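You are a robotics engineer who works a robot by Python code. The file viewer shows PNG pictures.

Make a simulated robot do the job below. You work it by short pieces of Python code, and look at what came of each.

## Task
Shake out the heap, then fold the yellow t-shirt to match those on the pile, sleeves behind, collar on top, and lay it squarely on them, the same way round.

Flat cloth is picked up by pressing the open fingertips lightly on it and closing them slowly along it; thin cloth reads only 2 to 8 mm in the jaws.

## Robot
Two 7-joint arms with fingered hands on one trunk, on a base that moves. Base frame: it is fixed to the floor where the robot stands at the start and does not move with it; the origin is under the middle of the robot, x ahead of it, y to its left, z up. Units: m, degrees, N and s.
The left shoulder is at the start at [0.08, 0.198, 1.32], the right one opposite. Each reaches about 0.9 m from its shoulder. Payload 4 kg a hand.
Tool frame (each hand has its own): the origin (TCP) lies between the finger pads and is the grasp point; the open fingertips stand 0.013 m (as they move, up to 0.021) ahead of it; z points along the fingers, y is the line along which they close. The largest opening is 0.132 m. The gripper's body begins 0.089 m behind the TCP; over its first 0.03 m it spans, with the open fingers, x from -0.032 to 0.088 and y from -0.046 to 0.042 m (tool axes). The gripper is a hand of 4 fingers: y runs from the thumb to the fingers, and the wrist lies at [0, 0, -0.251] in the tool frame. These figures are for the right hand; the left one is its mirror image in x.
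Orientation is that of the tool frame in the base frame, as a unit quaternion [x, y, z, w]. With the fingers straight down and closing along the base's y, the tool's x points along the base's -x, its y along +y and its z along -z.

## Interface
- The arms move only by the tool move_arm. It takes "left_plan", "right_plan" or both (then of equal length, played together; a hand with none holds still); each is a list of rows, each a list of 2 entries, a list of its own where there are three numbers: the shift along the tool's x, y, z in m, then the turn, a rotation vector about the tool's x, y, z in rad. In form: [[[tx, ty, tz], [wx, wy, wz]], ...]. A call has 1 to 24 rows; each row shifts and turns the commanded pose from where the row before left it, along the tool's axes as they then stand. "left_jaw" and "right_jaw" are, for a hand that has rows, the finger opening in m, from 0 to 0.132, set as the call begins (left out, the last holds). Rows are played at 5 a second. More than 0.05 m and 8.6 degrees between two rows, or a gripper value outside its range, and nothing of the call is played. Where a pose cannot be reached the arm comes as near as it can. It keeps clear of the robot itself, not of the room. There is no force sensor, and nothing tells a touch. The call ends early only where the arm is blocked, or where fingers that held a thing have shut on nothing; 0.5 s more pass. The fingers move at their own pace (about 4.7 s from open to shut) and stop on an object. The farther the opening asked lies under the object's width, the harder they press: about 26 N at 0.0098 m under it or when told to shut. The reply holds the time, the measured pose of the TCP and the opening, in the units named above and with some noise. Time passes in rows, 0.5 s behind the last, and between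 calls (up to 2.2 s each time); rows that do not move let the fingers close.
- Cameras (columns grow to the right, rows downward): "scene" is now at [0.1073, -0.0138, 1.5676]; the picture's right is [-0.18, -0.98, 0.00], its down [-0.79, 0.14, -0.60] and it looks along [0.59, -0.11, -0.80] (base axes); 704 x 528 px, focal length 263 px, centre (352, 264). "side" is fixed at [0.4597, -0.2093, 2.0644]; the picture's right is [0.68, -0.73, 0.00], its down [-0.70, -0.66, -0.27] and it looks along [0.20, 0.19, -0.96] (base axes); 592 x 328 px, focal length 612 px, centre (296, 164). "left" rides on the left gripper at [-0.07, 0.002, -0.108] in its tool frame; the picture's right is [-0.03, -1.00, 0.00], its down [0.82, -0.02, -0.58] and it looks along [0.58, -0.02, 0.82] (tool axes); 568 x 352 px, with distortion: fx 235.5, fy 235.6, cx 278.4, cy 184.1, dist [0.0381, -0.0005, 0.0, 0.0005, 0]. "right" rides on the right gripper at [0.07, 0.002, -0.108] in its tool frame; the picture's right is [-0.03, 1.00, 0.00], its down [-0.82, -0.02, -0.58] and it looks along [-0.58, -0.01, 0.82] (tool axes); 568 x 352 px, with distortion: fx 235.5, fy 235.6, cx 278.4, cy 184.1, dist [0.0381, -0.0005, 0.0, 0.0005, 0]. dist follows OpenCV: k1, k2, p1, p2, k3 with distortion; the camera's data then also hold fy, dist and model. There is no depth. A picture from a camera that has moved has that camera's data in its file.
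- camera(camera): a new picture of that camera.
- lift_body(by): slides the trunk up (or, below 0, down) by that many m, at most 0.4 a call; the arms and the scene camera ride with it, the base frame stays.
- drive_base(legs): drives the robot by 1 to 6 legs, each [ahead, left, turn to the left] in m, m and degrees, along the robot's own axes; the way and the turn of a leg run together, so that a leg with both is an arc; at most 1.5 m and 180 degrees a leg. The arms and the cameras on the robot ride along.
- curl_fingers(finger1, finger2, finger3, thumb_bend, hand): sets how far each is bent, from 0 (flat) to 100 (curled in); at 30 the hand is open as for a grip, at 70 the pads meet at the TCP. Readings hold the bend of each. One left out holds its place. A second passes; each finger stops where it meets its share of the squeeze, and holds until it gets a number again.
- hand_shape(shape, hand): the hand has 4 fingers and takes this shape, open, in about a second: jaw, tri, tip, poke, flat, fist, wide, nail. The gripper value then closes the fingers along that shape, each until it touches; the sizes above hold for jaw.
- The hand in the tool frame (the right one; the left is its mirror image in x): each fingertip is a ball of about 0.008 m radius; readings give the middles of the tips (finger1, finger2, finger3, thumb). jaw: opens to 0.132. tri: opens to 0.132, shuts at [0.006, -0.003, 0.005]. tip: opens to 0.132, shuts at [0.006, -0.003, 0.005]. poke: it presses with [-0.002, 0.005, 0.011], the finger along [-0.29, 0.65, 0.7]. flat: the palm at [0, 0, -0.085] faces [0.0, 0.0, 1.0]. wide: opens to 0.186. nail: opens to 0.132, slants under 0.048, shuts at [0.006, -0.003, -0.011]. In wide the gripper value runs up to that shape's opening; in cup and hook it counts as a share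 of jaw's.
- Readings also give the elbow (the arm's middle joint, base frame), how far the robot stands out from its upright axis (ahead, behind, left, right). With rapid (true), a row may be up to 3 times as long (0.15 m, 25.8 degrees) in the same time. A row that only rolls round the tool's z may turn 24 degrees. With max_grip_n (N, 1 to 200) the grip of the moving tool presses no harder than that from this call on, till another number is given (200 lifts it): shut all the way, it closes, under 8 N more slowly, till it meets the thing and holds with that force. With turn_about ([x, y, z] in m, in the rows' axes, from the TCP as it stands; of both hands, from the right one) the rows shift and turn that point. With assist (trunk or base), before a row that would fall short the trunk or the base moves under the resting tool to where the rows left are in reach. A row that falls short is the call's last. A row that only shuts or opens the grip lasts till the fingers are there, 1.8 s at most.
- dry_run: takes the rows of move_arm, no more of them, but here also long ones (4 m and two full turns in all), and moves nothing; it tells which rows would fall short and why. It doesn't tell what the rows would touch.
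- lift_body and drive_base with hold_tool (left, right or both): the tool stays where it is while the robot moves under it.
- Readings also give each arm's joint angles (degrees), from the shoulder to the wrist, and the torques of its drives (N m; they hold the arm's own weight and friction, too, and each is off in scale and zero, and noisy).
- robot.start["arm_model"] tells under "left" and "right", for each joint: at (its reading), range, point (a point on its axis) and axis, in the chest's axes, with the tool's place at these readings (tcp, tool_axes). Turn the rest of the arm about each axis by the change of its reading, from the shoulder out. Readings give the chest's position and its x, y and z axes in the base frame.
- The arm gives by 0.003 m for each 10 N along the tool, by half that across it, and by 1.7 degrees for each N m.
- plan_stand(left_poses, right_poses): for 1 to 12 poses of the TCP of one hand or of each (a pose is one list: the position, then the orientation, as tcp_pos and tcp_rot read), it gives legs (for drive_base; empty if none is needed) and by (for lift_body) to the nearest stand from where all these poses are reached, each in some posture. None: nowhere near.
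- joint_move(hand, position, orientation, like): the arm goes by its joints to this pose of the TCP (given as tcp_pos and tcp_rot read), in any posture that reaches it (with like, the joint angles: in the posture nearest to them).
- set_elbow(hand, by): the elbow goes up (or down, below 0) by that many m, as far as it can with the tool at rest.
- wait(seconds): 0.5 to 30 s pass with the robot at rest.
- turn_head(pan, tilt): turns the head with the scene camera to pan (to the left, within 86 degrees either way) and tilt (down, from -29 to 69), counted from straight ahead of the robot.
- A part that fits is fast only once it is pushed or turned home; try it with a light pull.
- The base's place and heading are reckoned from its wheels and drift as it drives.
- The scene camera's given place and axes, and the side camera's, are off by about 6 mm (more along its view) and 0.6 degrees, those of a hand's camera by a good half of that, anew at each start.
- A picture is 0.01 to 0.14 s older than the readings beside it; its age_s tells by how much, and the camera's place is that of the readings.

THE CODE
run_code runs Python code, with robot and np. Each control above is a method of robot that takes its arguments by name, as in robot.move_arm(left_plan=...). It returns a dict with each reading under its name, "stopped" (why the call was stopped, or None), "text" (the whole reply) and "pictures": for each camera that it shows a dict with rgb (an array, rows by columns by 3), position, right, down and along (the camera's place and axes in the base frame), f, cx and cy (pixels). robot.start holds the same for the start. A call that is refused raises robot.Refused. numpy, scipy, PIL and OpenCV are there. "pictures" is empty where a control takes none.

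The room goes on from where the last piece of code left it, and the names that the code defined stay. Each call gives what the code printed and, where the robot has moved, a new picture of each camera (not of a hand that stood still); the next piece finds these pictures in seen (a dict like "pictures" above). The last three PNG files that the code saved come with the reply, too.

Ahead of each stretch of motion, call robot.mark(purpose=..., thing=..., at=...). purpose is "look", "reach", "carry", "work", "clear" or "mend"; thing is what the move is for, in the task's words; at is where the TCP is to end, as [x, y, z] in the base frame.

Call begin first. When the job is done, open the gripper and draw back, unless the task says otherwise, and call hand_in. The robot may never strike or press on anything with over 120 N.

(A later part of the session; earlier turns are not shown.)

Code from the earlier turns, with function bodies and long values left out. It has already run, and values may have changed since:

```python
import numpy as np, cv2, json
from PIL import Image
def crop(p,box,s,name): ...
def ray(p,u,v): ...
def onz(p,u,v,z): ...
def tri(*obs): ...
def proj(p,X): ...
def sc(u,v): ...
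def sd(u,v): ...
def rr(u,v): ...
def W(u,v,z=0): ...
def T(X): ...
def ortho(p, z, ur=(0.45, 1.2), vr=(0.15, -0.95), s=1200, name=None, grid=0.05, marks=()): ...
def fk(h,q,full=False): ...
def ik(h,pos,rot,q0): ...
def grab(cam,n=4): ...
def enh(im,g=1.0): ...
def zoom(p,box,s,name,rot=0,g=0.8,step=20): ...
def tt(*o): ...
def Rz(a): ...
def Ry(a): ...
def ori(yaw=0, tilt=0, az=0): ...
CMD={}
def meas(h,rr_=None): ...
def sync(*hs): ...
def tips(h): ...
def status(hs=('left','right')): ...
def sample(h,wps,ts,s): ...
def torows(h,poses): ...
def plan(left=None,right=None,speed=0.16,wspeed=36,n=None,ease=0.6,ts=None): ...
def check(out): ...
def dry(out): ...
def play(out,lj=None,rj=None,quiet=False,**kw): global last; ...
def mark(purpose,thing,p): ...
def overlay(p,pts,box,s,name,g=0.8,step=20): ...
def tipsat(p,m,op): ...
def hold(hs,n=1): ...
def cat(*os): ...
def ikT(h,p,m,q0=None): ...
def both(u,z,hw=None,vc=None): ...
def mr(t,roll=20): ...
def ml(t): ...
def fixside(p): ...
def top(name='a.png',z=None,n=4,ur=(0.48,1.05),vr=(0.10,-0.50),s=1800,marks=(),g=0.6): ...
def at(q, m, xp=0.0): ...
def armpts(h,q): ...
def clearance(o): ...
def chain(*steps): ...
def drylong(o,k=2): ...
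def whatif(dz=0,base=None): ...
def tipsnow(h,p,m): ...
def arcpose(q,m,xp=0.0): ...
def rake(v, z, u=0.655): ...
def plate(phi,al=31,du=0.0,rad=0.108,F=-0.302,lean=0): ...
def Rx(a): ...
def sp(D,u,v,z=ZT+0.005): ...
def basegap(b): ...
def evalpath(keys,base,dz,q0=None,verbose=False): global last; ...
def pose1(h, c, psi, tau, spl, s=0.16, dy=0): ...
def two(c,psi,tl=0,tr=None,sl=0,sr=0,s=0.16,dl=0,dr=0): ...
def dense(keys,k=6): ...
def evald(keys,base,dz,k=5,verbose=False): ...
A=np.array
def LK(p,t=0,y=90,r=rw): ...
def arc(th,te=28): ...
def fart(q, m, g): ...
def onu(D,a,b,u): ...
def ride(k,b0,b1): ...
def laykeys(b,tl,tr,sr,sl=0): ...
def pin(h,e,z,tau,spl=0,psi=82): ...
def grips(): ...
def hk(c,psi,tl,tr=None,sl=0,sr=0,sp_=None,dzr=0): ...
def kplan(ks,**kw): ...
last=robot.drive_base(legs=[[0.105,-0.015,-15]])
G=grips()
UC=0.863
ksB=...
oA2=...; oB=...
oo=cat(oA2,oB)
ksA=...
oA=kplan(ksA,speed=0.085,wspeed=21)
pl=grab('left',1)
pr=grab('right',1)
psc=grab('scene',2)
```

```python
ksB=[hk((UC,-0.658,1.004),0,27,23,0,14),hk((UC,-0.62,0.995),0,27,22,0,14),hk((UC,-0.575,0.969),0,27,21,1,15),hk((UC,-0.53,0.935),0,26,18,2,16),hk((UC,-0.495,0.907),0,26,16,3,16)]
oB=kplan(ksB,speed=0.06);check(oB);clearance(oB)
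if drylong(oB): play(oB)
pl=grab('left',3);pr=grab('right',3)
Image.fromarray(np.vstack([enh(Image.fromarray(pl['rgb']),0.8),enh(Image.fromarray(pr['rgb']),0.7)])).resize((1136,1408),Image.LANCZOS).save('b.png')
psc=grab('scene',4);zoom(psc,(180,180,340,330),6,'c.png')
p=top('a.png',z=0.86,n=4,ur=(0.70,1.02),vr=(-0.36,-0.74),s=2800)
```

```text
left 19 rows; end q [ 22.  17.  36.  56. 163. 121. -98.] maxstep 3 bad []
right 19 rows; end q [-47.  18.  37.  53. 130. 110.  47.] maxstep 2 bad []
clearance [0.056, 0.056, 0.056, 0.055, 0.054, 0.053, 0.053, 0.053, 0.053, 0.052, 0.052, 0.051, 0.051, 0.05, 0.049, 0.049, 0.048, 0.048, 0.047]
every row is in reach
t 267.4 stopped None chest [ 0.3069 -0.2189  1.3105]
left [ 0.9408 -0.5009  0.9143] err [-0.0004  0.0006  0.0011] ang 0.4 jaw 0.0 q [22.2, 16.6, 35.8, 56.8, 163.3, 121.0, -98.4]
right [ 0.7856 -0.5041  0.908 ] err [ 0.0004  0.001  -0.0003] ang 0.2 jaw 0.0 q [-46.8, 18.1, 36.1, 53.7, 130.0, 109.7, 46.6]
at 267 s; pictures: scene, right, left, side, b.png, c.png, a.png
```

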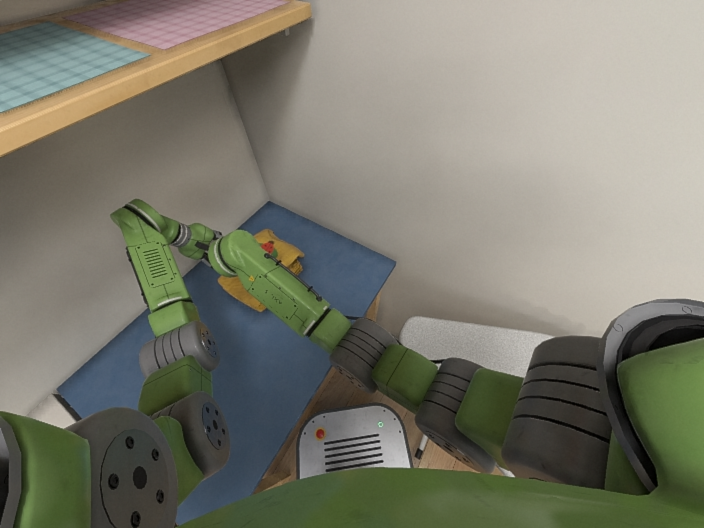

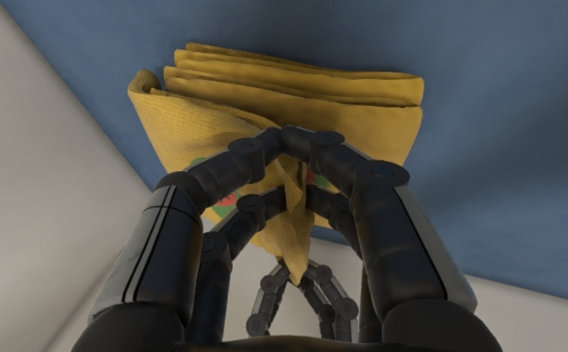

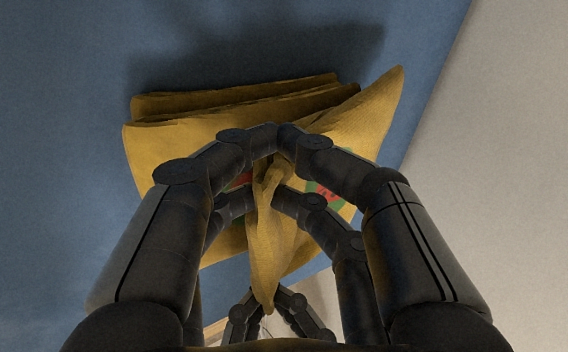

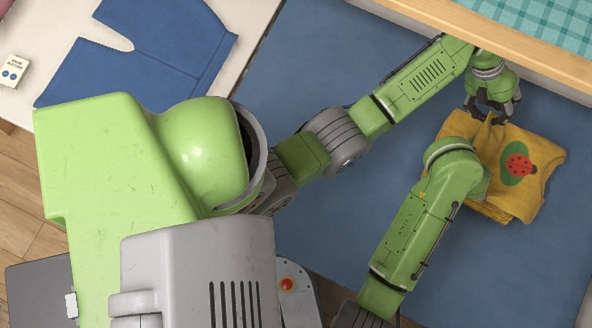

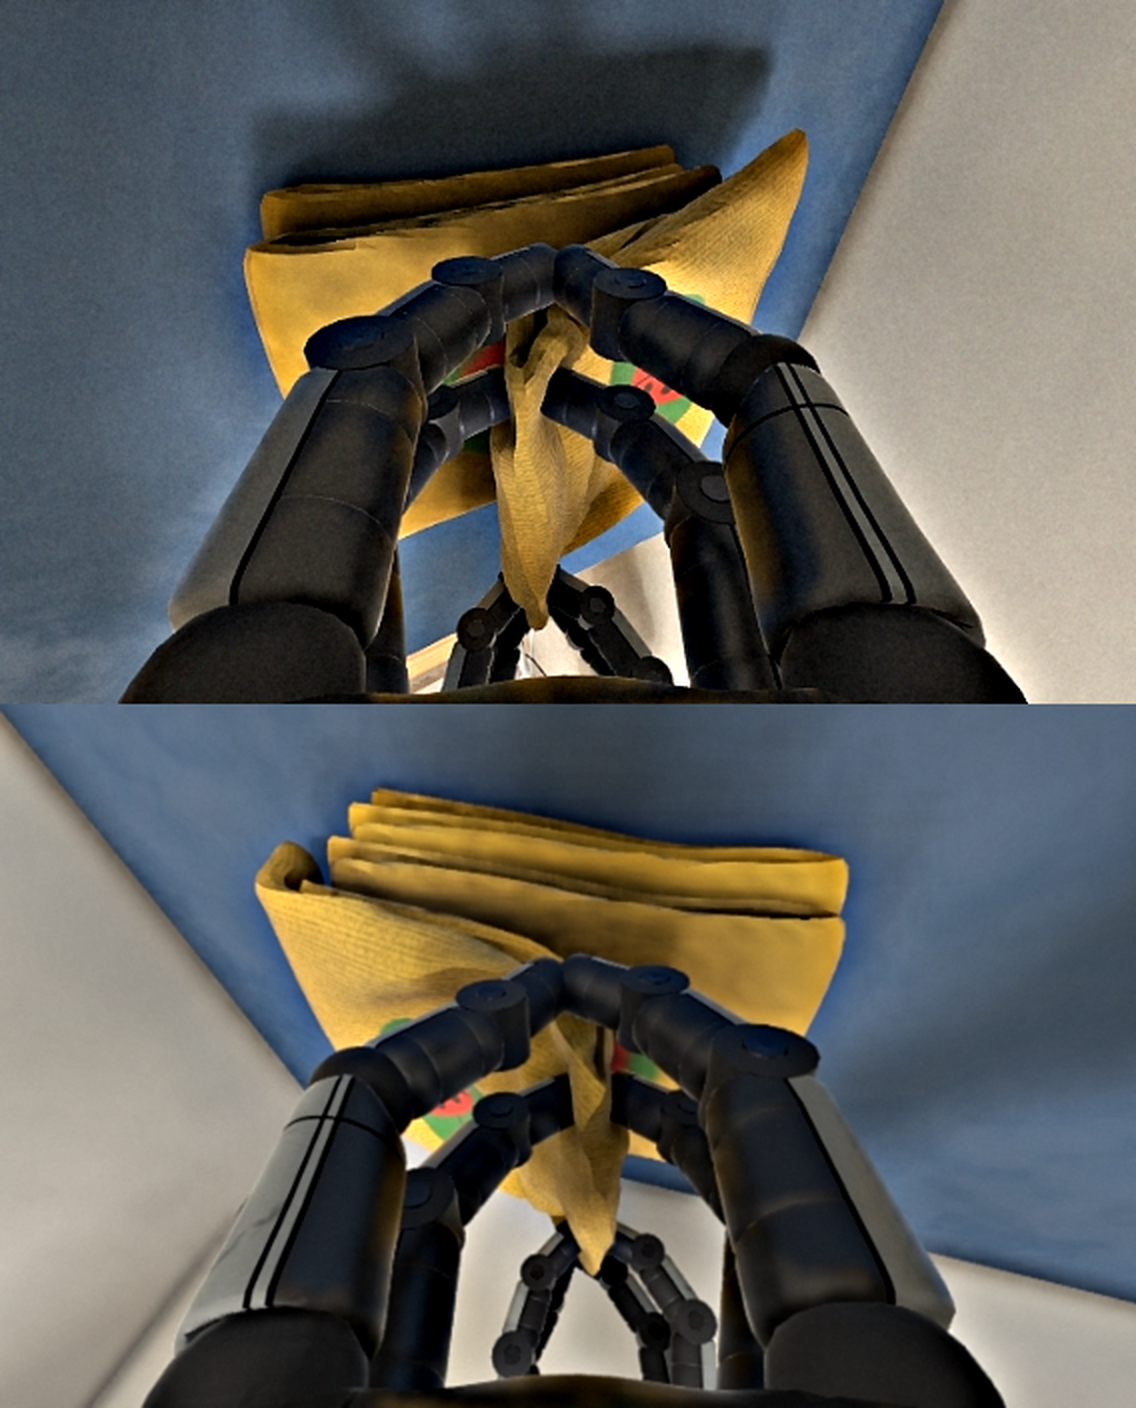

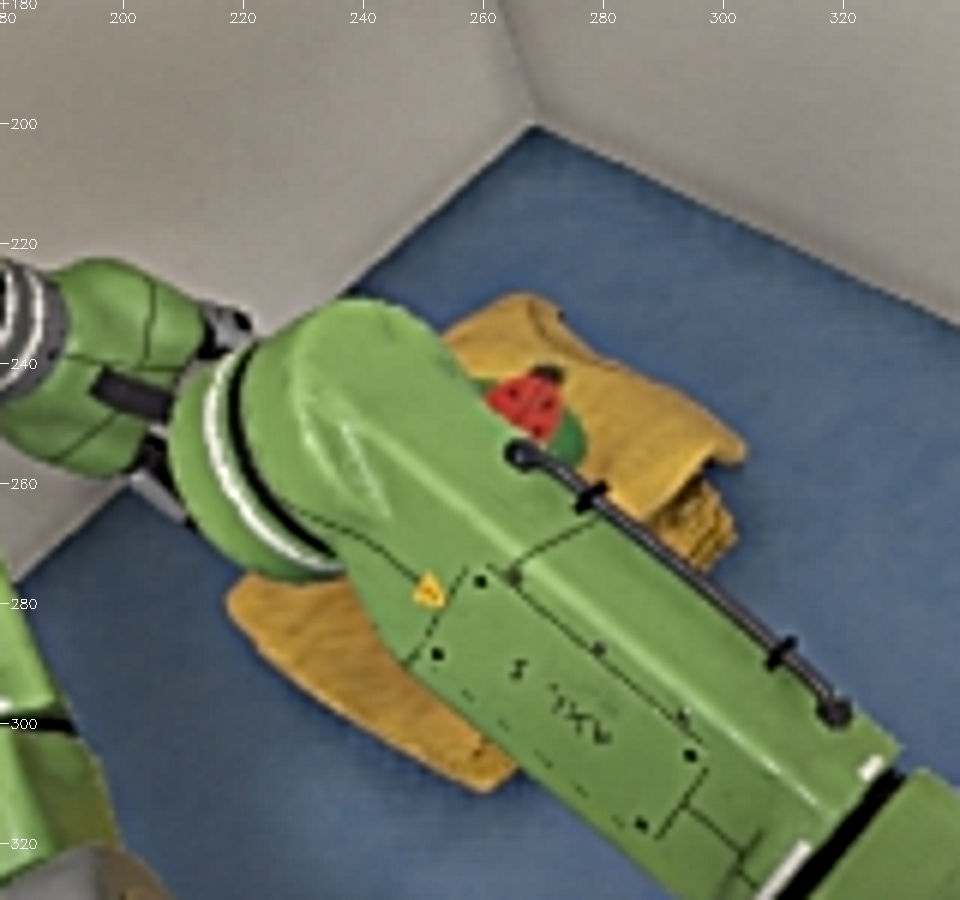

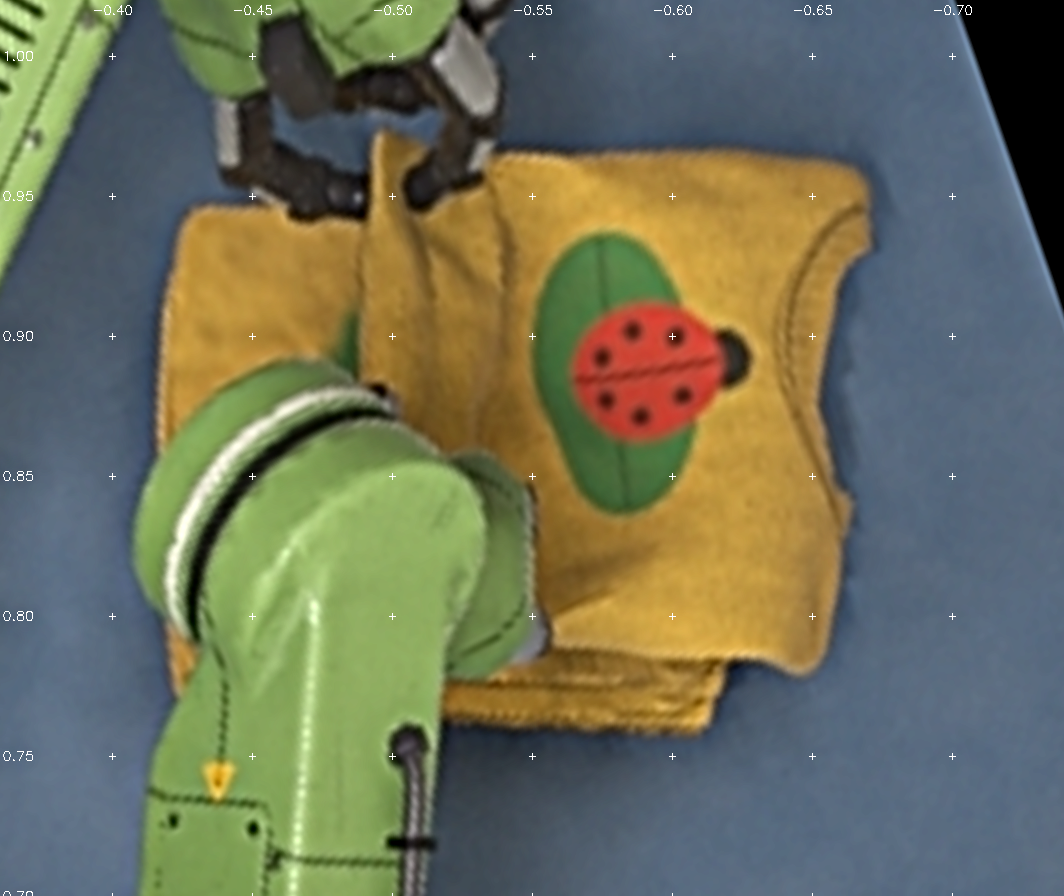

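```python
ksC=[hk((UC-0.003,-0.47,0.895),0,26,15,3,17),hk((UC-0.005,-0.447,0.886),0,25,14,3,17)]
oC=kplan(ksC,speed=0.04);check(oC);clearance(oC)
if drylong(oC): play(oC)
print(tips('left'));print(tips('right'))
pl=grab('left',3);pr=grab('right',3)
Image.fromarray(np.vstack([enh(Image.fromarray(pl['rgb']),0.8),enh(Image.fromarray(pr['rgb']),0.7)])).resize((1136,1408),Image.LANCZOS).save('b.png')
psc=grab('scene',4);zoom(psc,(180,200,330,330),7,'c.png')
p=top('a.png',z=0.865,n=4,ur=(0.70,1.02),vr=(-0.36,-0.74),s=2800)
```

```text
left 7 rows; end q [  26.   11.   38.   60.  161.  123. -104.] maxstep 1 bad []
right 7 rows; end q [-51.  16.  35.  56. 132. 108.  52.] maxstep 1 bad []
clearance [0.047, 0.047, 0.046, 0.045, 0.043, 0.041, 0.039]
every row is in reach
t 269.4 stopped None chest [ 0.3066 -0.2188  1.3105]
left [ 0.9349 -0.4534  0.8928] err [-0.0013  0.0002  0.0007] ang 0.3 jaw 0.0 q [26.5, 10.2, 38.0, 60.2, 161.6, 123.6, -103.8]
right [ 0.7804 -0.4559  0.8864] err [ 0.0002  0.0013 -0.0002] ang 0.3 jaw 0.0 q [-51.1, 15.9, 34.6, 55.7, 131.8, 108.0, 52.2]
[[ 0.9524 -0.4516  0.8835]
 [ 0.9166 -0.4382  0.8825]
 [ 0.9167 -0.4546  0.8905]
 [ 0.9534 -0.4596  0.8885]]
[[ 0.765  -0.4535  0.8748]
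 [ 0.7992 -0.4376  0.8831]
 [ 0.7988 -0.4553  0.8874]
 [ 0.7648 -0.4621  0.8772]]
at 270 s; pictures: scene, right, left, side, b.png, c.png, a.png
```

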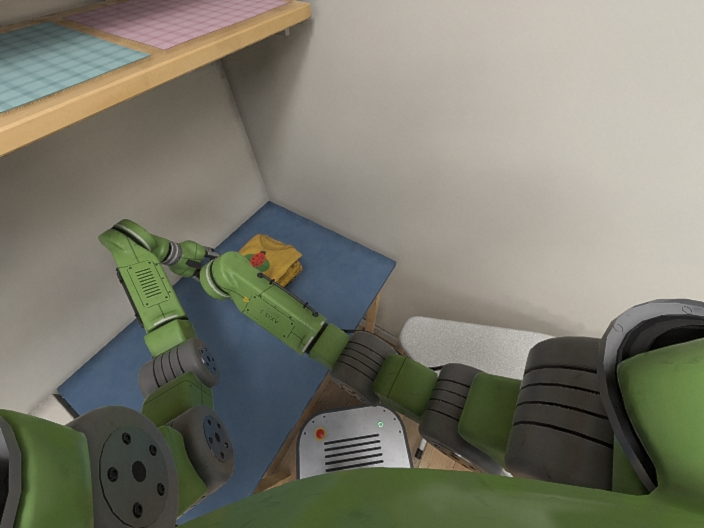

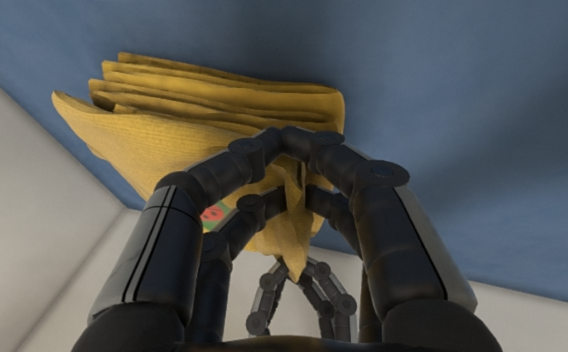

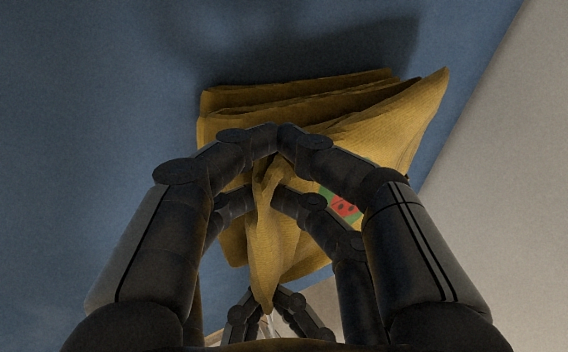

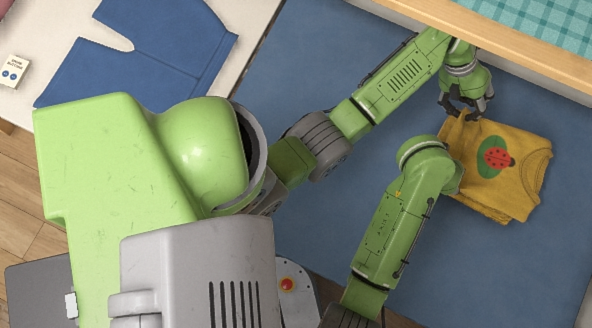

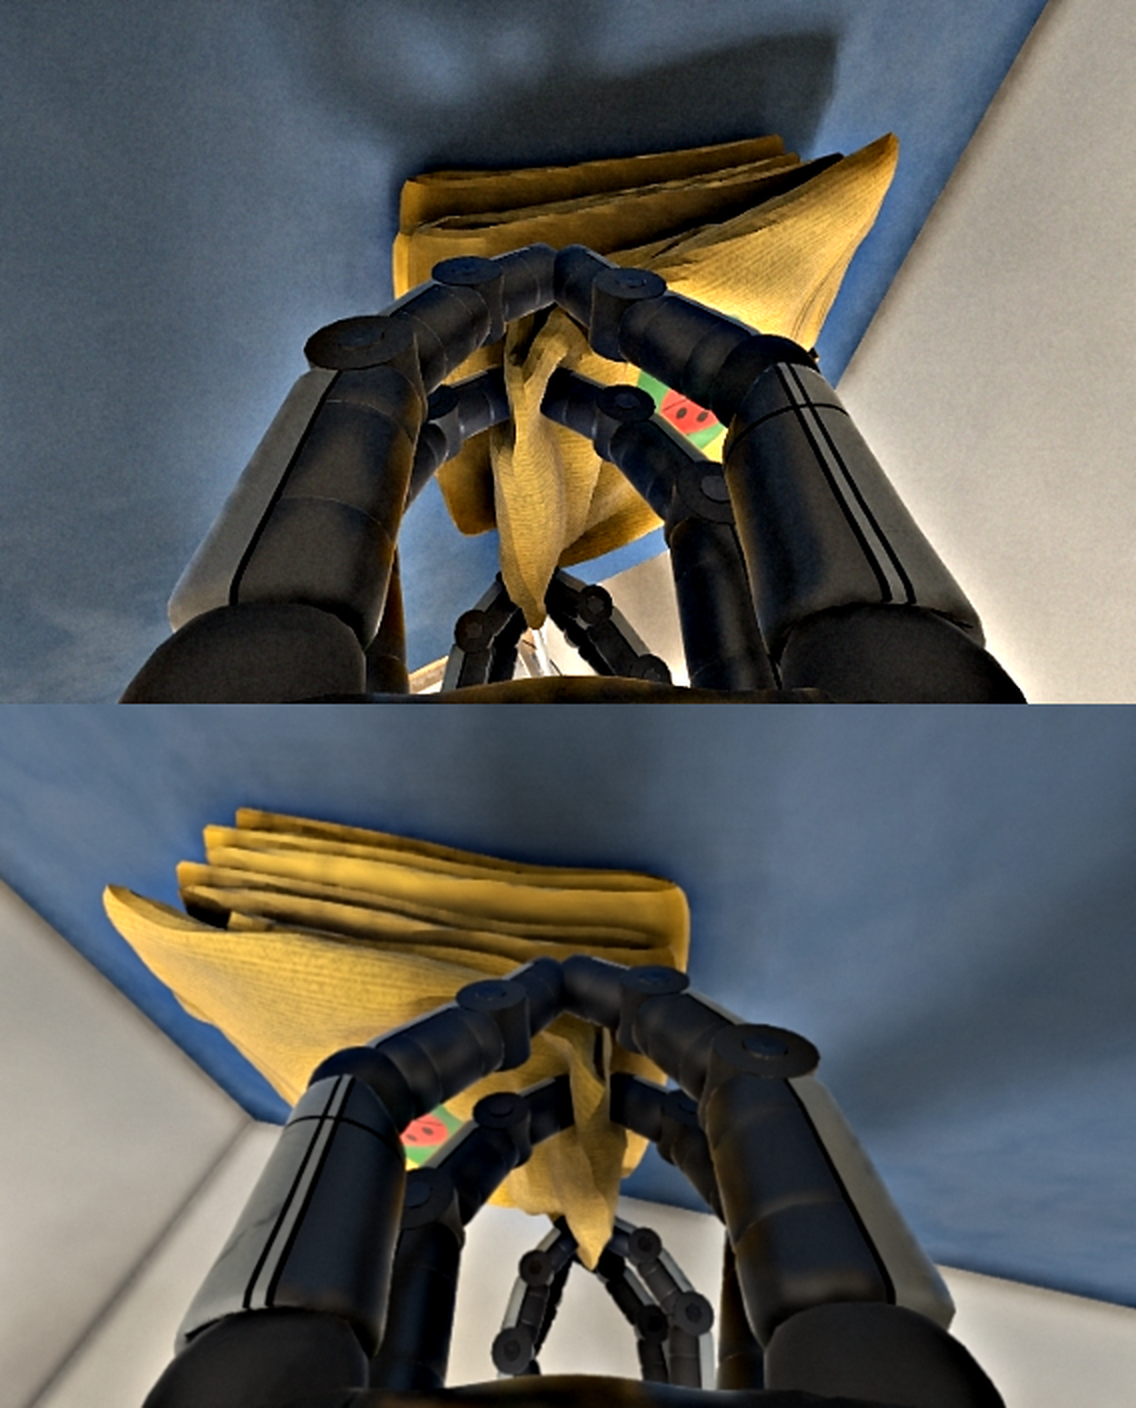

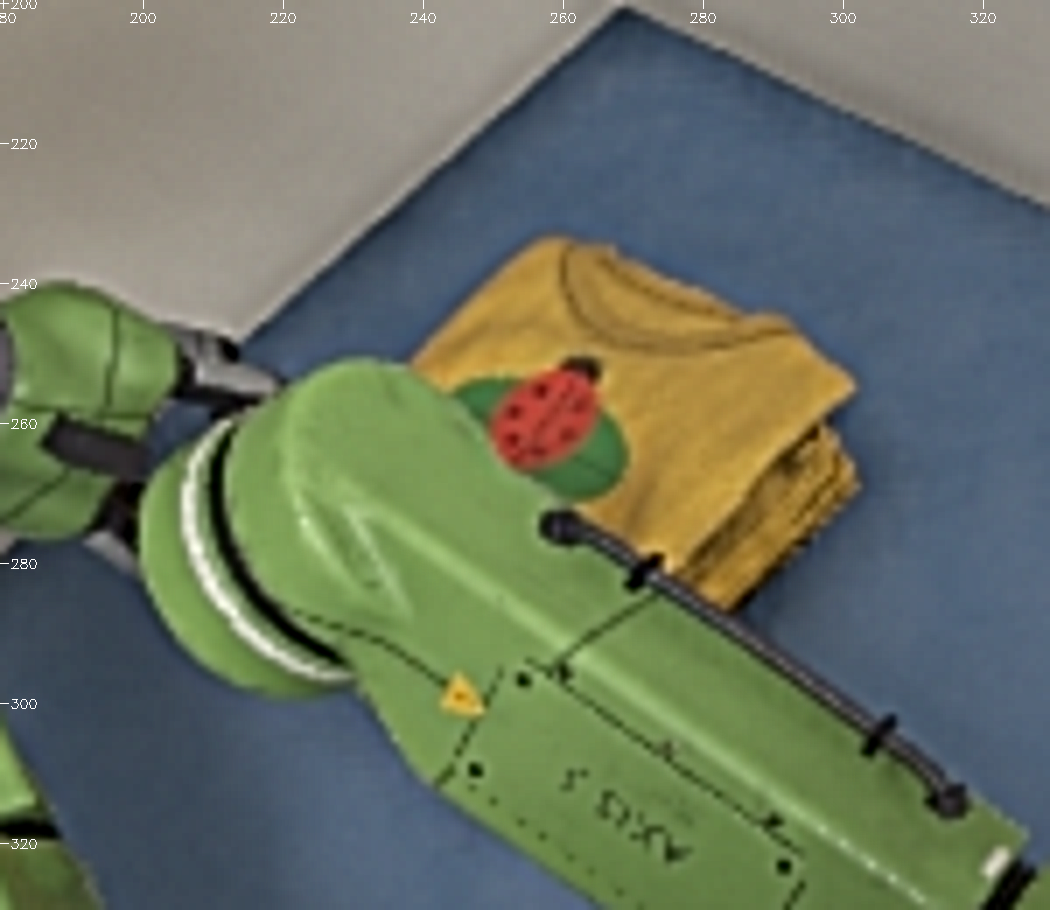

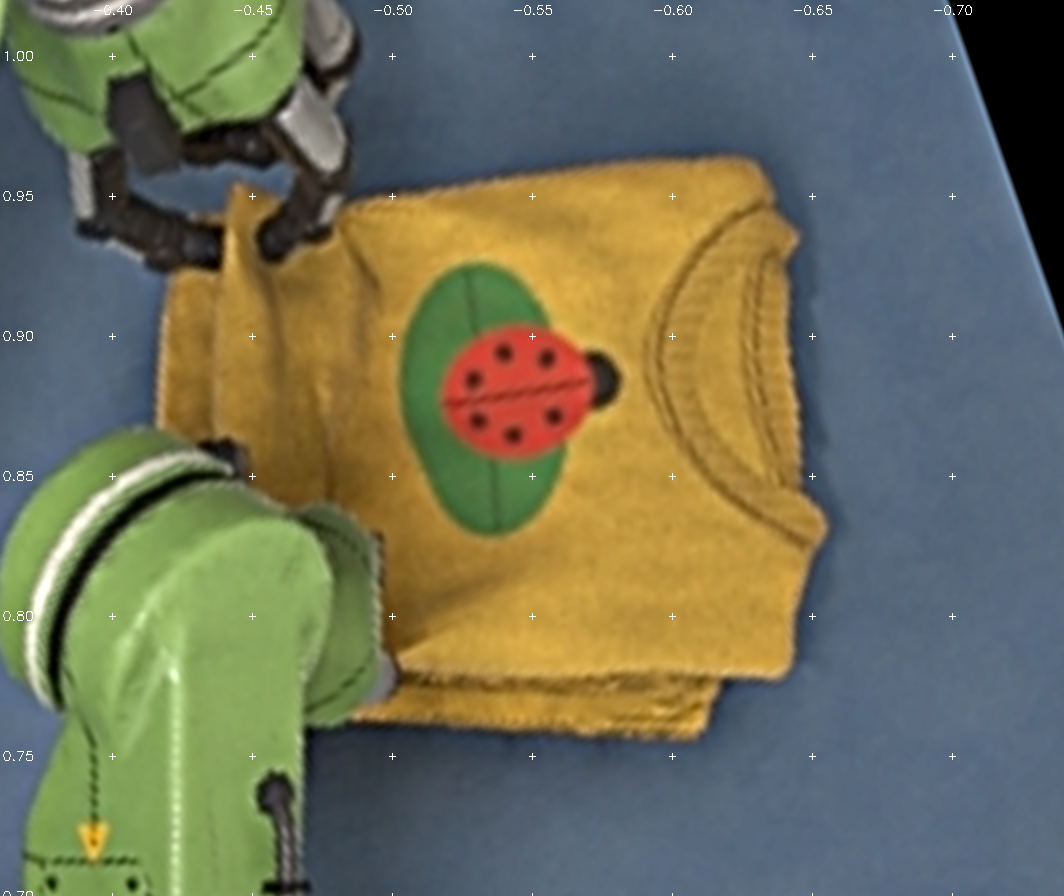

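```python
ksD=[hk((UC-0.002,-0.436,0.877),3.3,25,16,3,16)]
oD=kplan(ksD,n=4);check(oD);clearance(oD)
print({h:(ksD[0][h][0]+ksD[0][h][1]@G[h]).round(4) for h in G})
if drylong(oD):
    play(oD,quiet=True)
    p=top('c.png',z=0.865,n=4,ur=(0.70,1.02),vr=(-0.36,-0.74),s=2200)
    mark('clear','folded yellow t-shirt',(UC,-0.33,0.93))
    play(hold(['left','right'],4),lj=0.026,rj=0.026)
print(tips('left'));print(tips('right'))
pl=grab('left',3);pr=grab('right',3)
Image.fromarray(np.vstack([enh(Image.fromarray(pl['rgb']),0.8),enh(Image.fromarray(pr['rgb']),0.7)])).resize((1136,1408),Image.LANCZOS).save('b.png')
p=top('a.png',z=0.865,n=4,ur=(0.70,1.02),vr=(-0.36,-0.74),s=2800)
```

```text
left 4 rows; end q [  28.    9.   37.   61.  162.  122. -102.] maxstep 1 bad []
right 4 rows; end q [-52.  17.  33.  54. 131. 106.  51.] maxstep 1 bad []
clearance [0.039, 0.037, 0.036, 0.036]
{'left': array([ 0.9209, -0.4325,  0.877 ]), 'right': array([ 0.8011, -0.4395,  0.877 ])}
every row is in reach
t 272.5 stopped None chest [ 0.3067 -0.2186  1.3105]
left [ 0.9387 -0.4372  0.8837] err [-0.0008  0.0009  0.0006] ang 0.1 jaw 0.0261 q [28.1, 8.2, 37.7, 61.9, 162.0, 122.1, -101.8]
right [ 0.7842 -0.4494  0.8786] err [0.0003 0.0012 0.0003] ang 0.2 jaw 0.0267 q [-52.3, 17.1, 33.2, 54.3, 131.3, 106.1, 51.6]
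[[ 0.9553 -0.4203  0.8691]
 [ 0.9201 -0.4211  0.8716]
 [ 0.9213 -0.4592  0.8888]
 [ 0.9595 -0.4581  0.8868]]
[[ 0.767  -0.4327  0.8624]
 [ 0.802  -0.4273  0.873 ]
 [ 0.8036 -0.4685  0.8844]
 [ 0.7692 -0.4729  0.8743]]
at 273 s; pictures: scene, right, left, side, c.png, b.png, a.png
```

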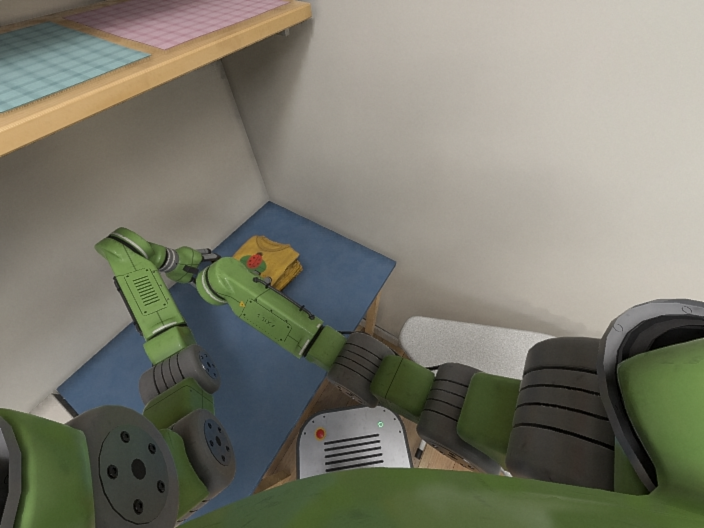

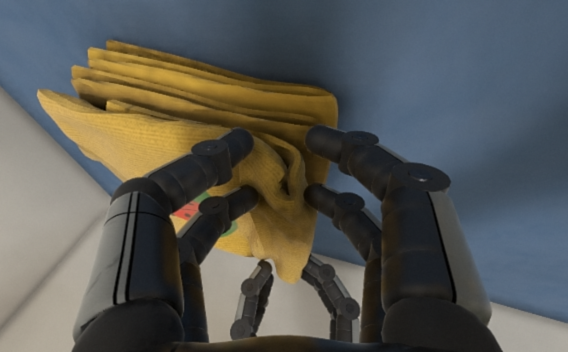

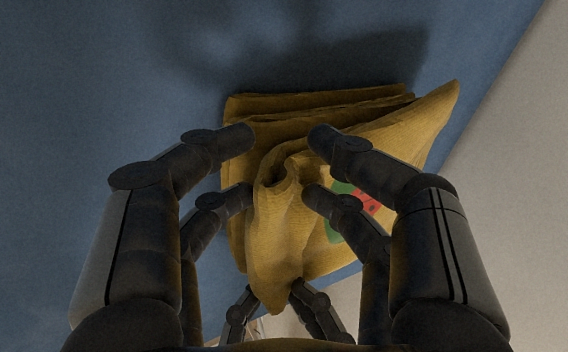

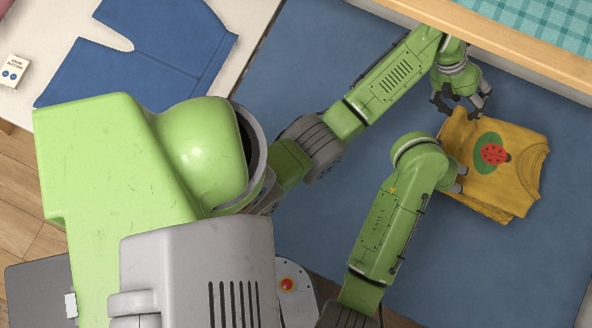

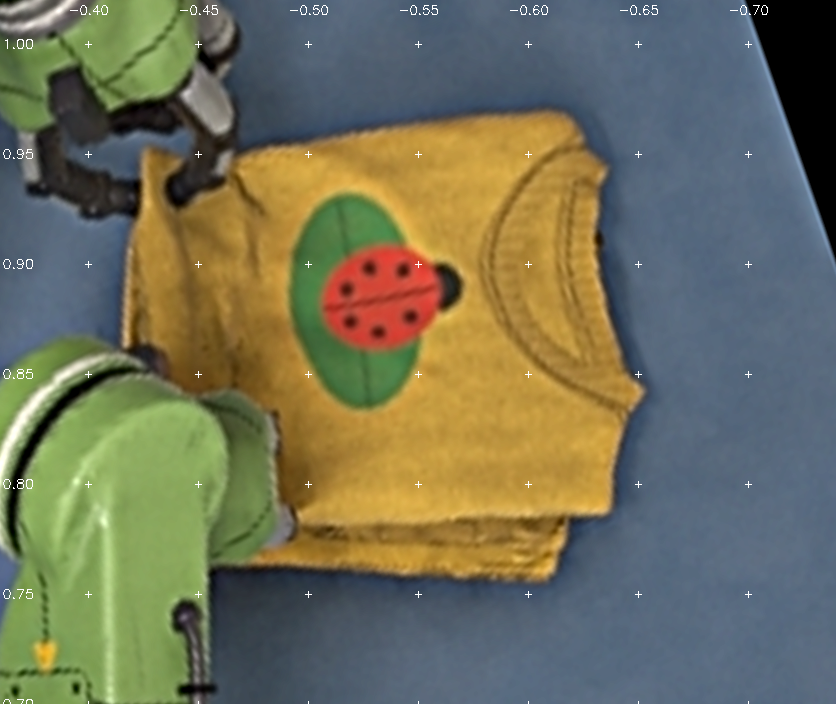

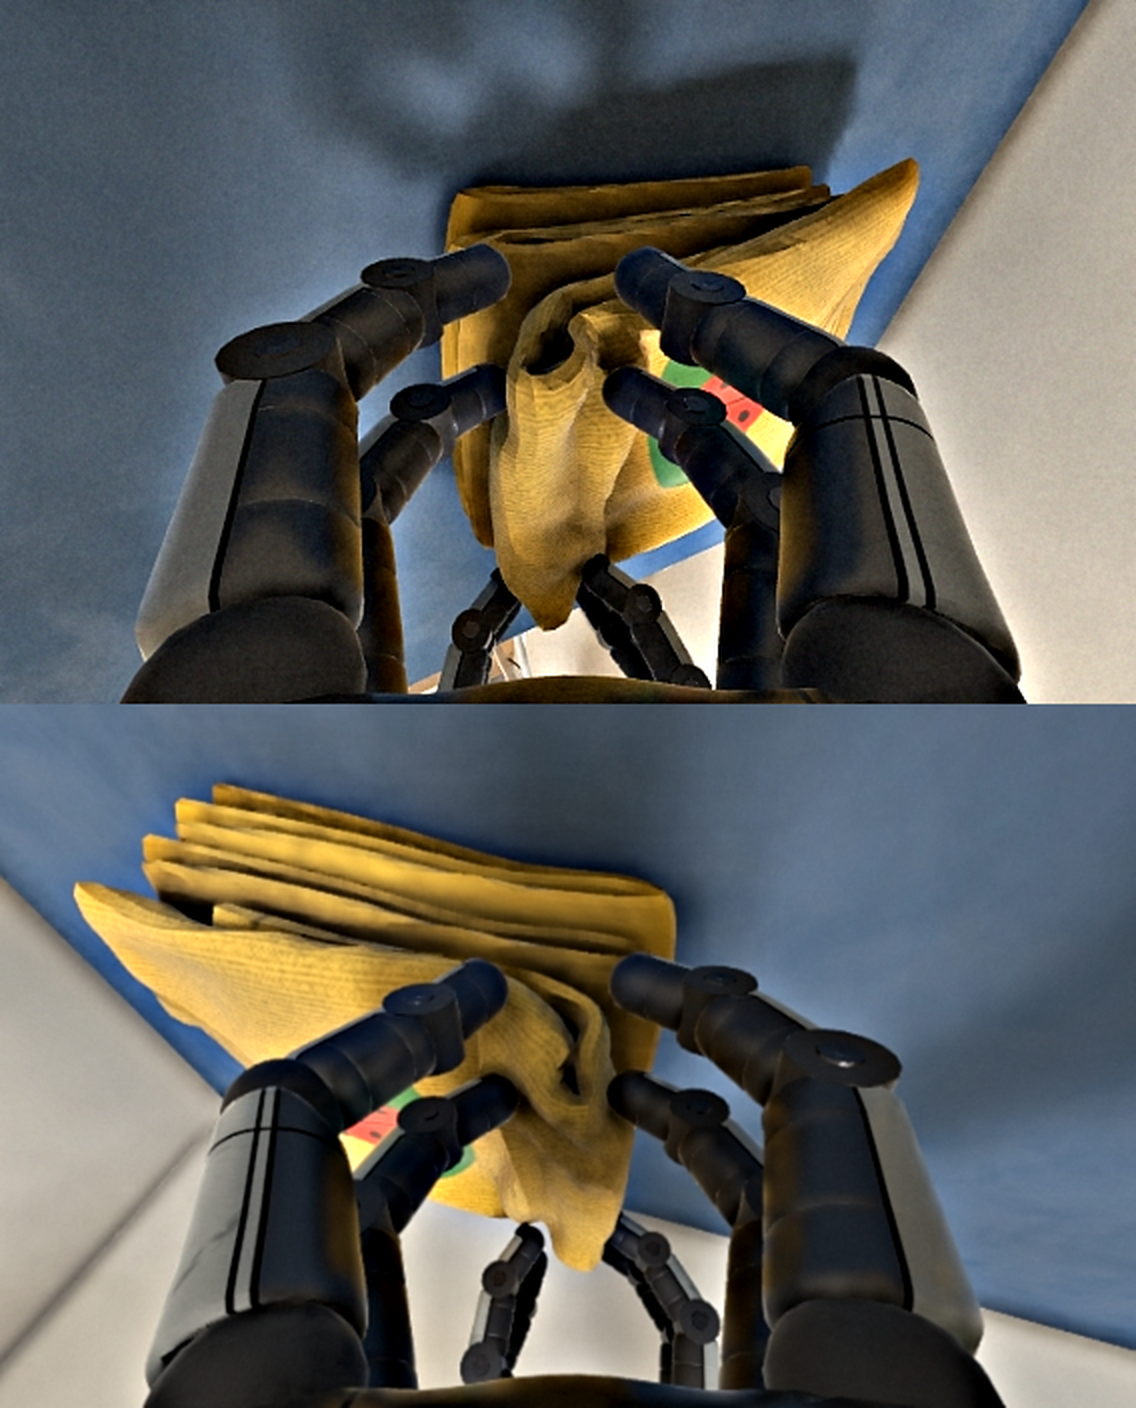

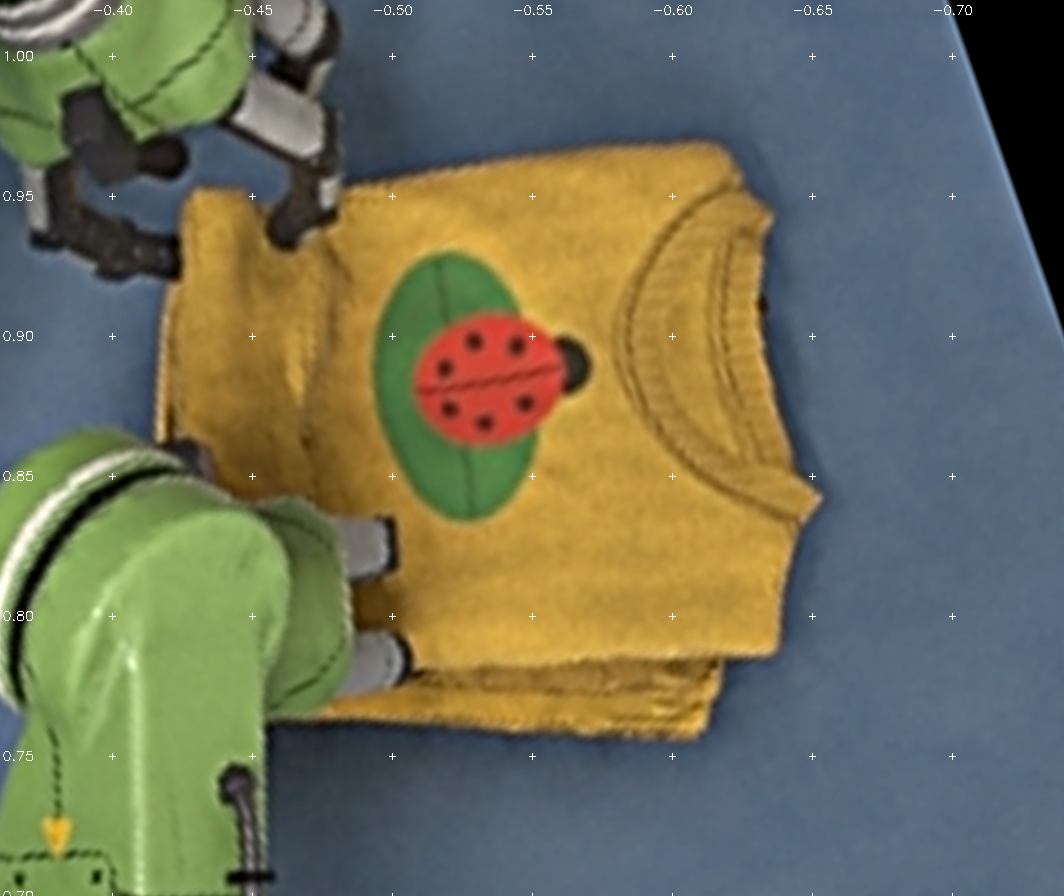

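```python
def rk(h,q,tau,spl,psi=0):
    sg=1 if h=='left' else -1
    m=ori(psi,tau,psi-90)@Ry(sg*spl)
    return A(q)-m@A([0.018*sg,-0.021,0.005]),m
print(rk('right',(0.8036,-0.4685,0.884),16,16,3.3)[0],CMD['right'][0],rk('left',(0.9213,-0.459,0.889),25,3,3.3)[0],CMD['left'][0])
Lk=[rk('left',(0.921,-0.447,0.889),24,3,2),rk('left',(0.921,-0.434,0.889),23,3,0)]
Rk=[rk('right',(0.803,-0.454,0.879),11,13,2),rk('right',(0.803,-0.436,0.877),6,10,0)]
o=plan(left=Lk,right=Rk,n=6,ease=0.4);check(o);clearance(o);print(tipsnow('right',*Rk[-1]),tipsnow('left',*Lk[-1]))
mark('work','folded yellow t-shirt, stroke the fold flat and square',Rk[-1][0])
if drylong(o): play(o)
pl=grab('left',3);pr=grab('right',3)
Image.fromarray(np.vstack([enh(Image.fromarray(pl['rgb']),0.8),enh(Image.fromarray(pr['rgb']),0.7)])).resize((1136,1408),Image.LANCZOS).save('b.png')
p=top('a.png',z=0.865,n=4,ur=(0.70,1.02),vr=(-0.36,-0.74),s=2800)
```

```text
[ 0.7838 -0.4495  0.8781] [ 0.7839 -0.4506  0.8783] [ 0.9383 -0.4372  0.8838] [ 0.9395 -0.4381  0.8831]
left 6 rows; end q [  30.    8.   40.   60.  158.  127. -110.] maxstep 2 bad []
right 6 rows; end q [-52.  25.  30.  47. 137. 113.  53.] maxstep 2 bad []
clearance [0.035, 0.035, 0.035, 0.035, 0.034, 0.034]
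[[ 0.7671 -0.3946  0.8655]
 [ 0.8033 -0.3934  0.8728]
 [ 0.8026 -0.4359  0.8769]
 [ 0.7671 -0.4363  0.8702]] [[ 0.9568 -0.3966  0.8706]
 [ 0.9216 -0.3955  0.873 ]
 [ 0.9205 -0.4342  0.8889]
 [ 0.9587 -0.4352  0.8868]]
every row is in reach
t 274.3 stopped None chest [ 0.307  -0.2184  1.3105]
left [ 0.9387 -0.4117  0.8849] err [-0.0006  0.0014  0.0004] ang 0.5 jaw 0.0261 q [30.4, 7.3, 40.0, 60.9, 158.4, 127.1, -109.8]
right [ 0.7849 -0.4137  0.8771] err [0.0005 0.0012 0.0005] ang 0.4 jaw 0.0267 q [-52.1, 25.2, 30.5, 46.8, 136.4, 113.3, 53.1]
at 274 s; pictures: scene, right, left, side, b.png, a.png
```

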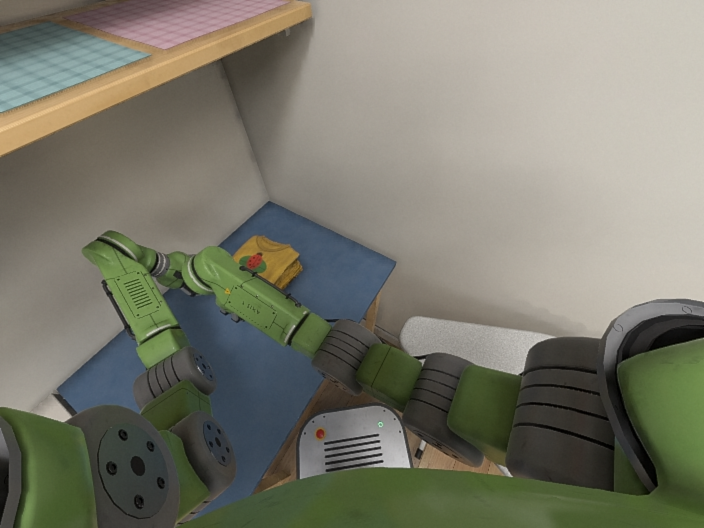

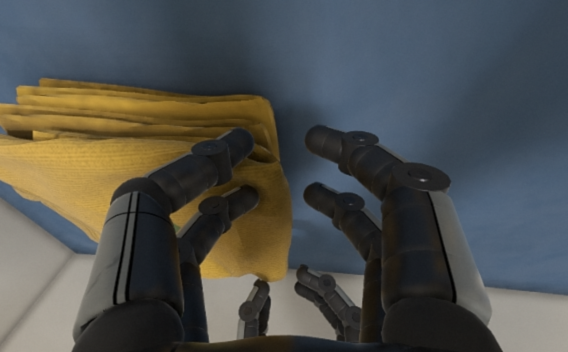

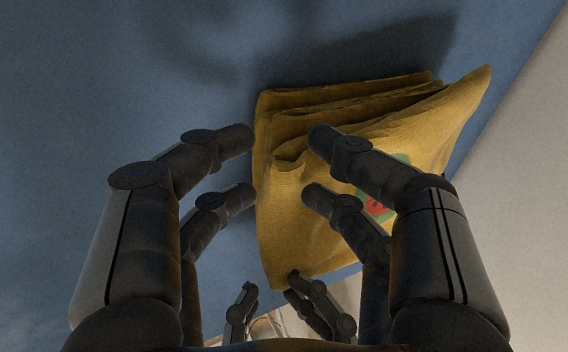

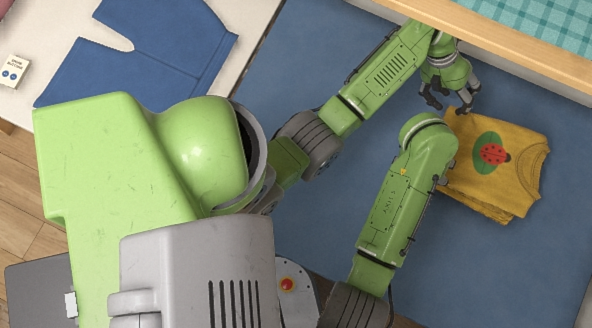

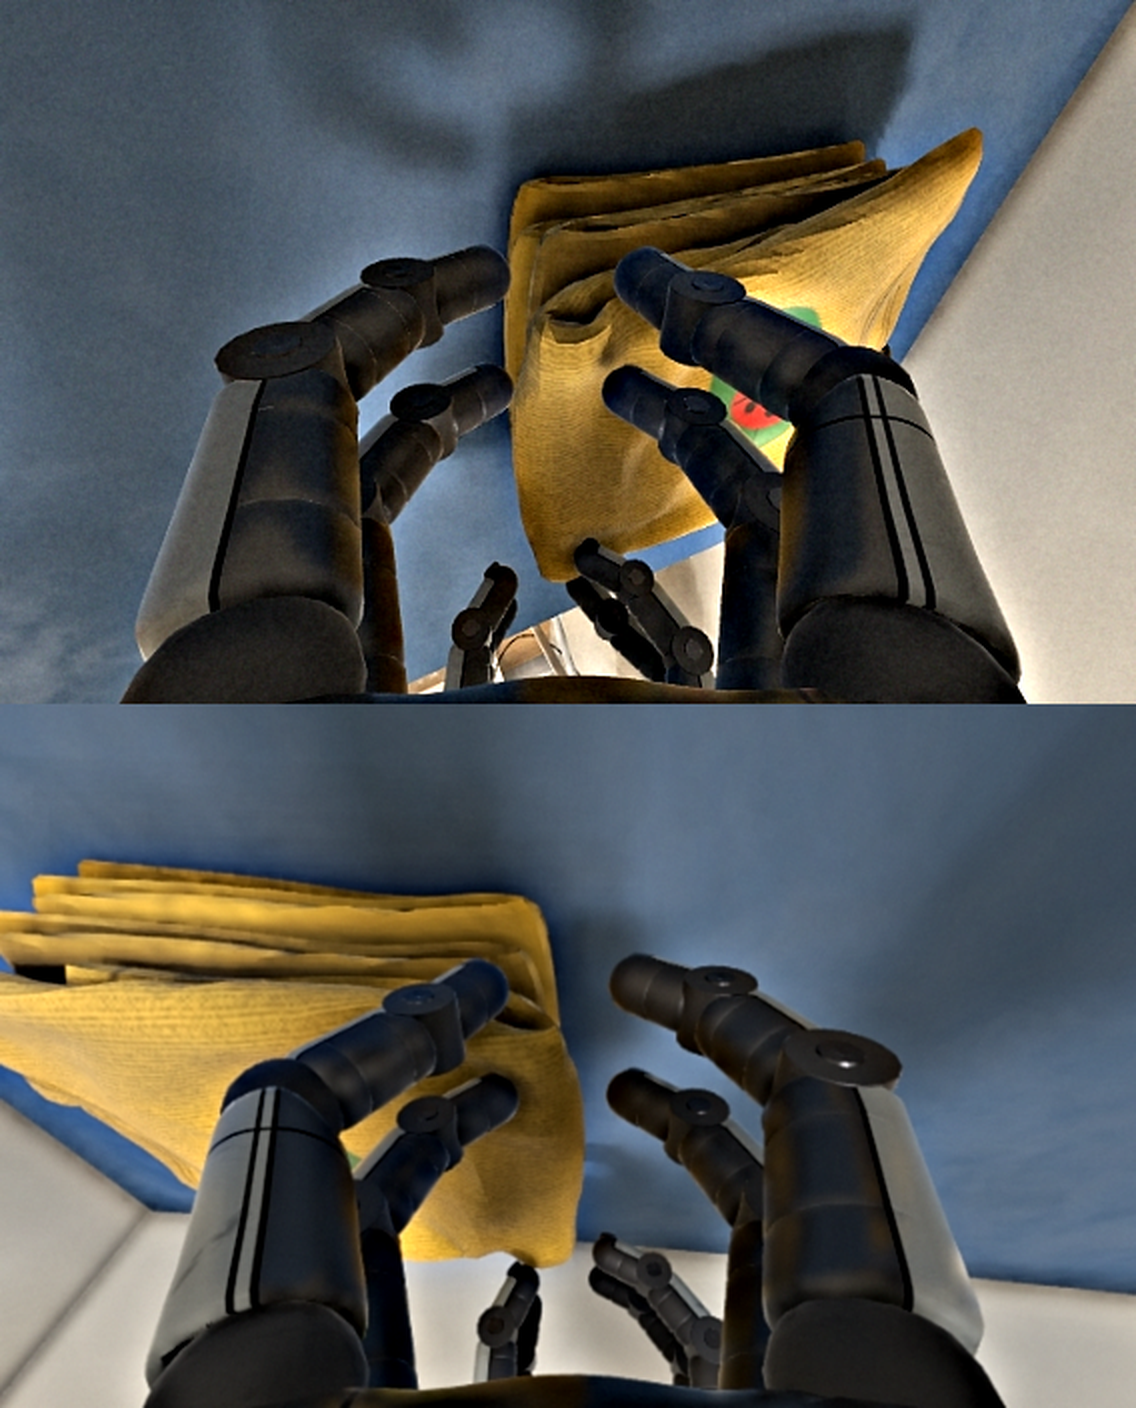

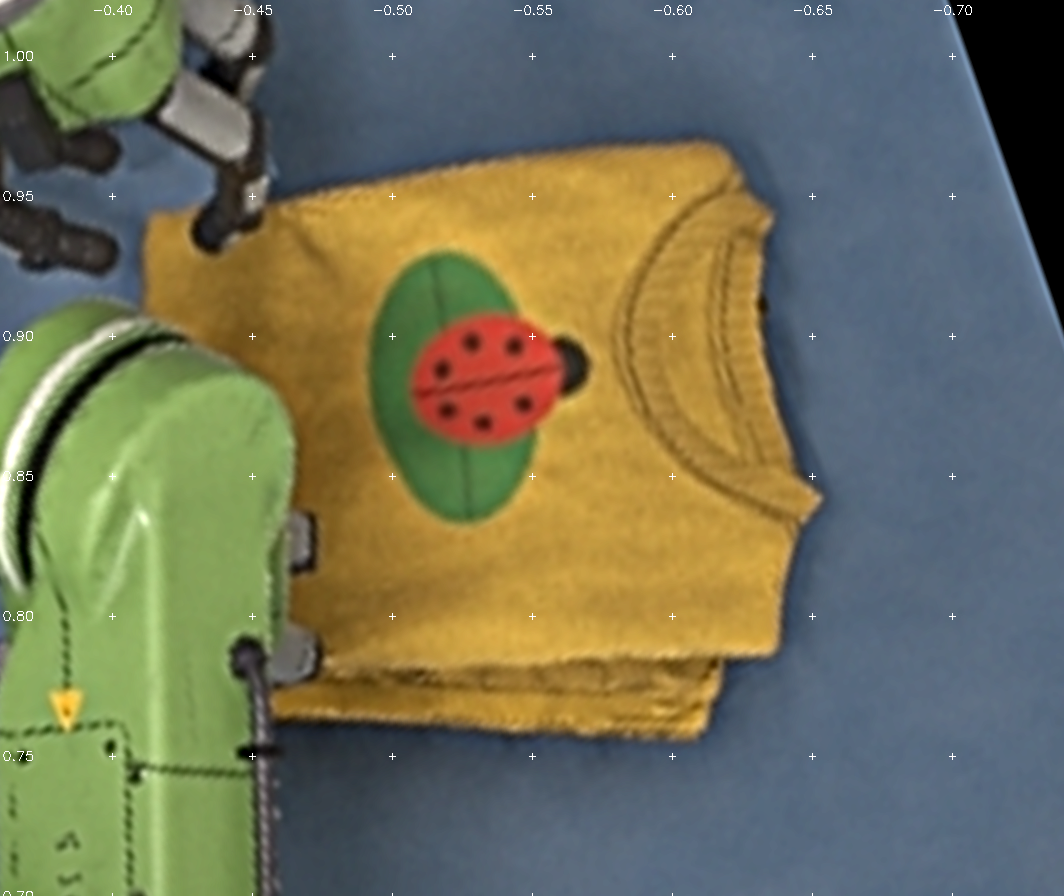

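```python
mS=ori(2.5,0,-90)@Ry(-4)
pS=A([0.815,-0.487,0.872])
print(tipsnow('right',pS,mS))
pL,mL=CMD['left'];pR,mR=CMD['right']
Lk=[(pL+[0,0.012,0.012],mL),(A([0.925,-0.36,0.925]),ori(5,20,-70)),(A([0.88,-0.29,0.955]),ori(10,16,-50)),(A([0.84,-0.24,0.97]),ori(15,14,-35))]
Rk=[(pR+[0,-0.002,0.014],mR),(A([0.80,-0.45,0.90]),ori(1,3,-90)@Ry(-7)),(pS+[0,0.002,0.022],mS),(pS,mS)]
o=plan(left=Lk,right=Rk,n=12,ts=A([0,0.18,0.42,0.68,1]));check(o);clearance(o)
mark('mend','folded yellow t-shirt, turn it square on the pile',pS)
if drylong(o): play(o)
print(tips('right'))
pr=grab('right',3);pl=grab('left',3)
Image.fromarray(np.vstack([enh(Image.fromarray(pl['rgb']),0.8),enh(Image.fromarray(pr['rgb']),0.7)])).resize((1136,1408),Image.LANCZOS).save('b.png')
p=top('a.png',z=0.865,n=4,ur=(0.70,1.02),vr=(-0.36,-0.74),s=2800)
```

```text
[[ 0.7959 -0.4664  0.8649]
 [ 0.832  -0.4653  0.8681]
 [ 0.8338 -0.5071  0.8682]
 [ 0.7978 -0.5084  0.8652]]
left 12 rows; end q [  40.  -39.   74.   92.  125.  150. -123.] maxstep 8 bad []
right 12 rows; end q [-42.  49.  14.  29. 147. 105.  46.] maxstep 6 bad []
clearance [0.035, 0.039, 0.044, 0.056, 0.059, 0.071, 0.096, 0.114, 0.127, 0.138, 0.145, 0.149]
every row is in reach
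t 277.1 stopped None chest [ 0.306  -0.2183  1.3105]
left [ 0.8394 -0.2389  0.9703] err [-0.0006  0.0011  0.0003] ang 0.2 jaw 0.0261 q [39.9, -39.1, 73.9, 91.7, 124.3, 150.4, -123.6]
right [ 0.8155 -0.4858  0.8722] err [0.0005 0.0012 0.0002] ang 0.1 jaw 0.0267 q [-42.4, 49.0, 13.4, 28.8, 147.4, 105.3, 46.6]
[[ 0.7965 -0.4652  0.8651]
 [ 0.8325 -0.4642  0.8683]
 [ 0.8343 -0.5059  0.8685]
 [ 0.7984 -0.5072  0.8654]]
at 277 s; pictures: scene, right, left, side, b.png, a.png
```

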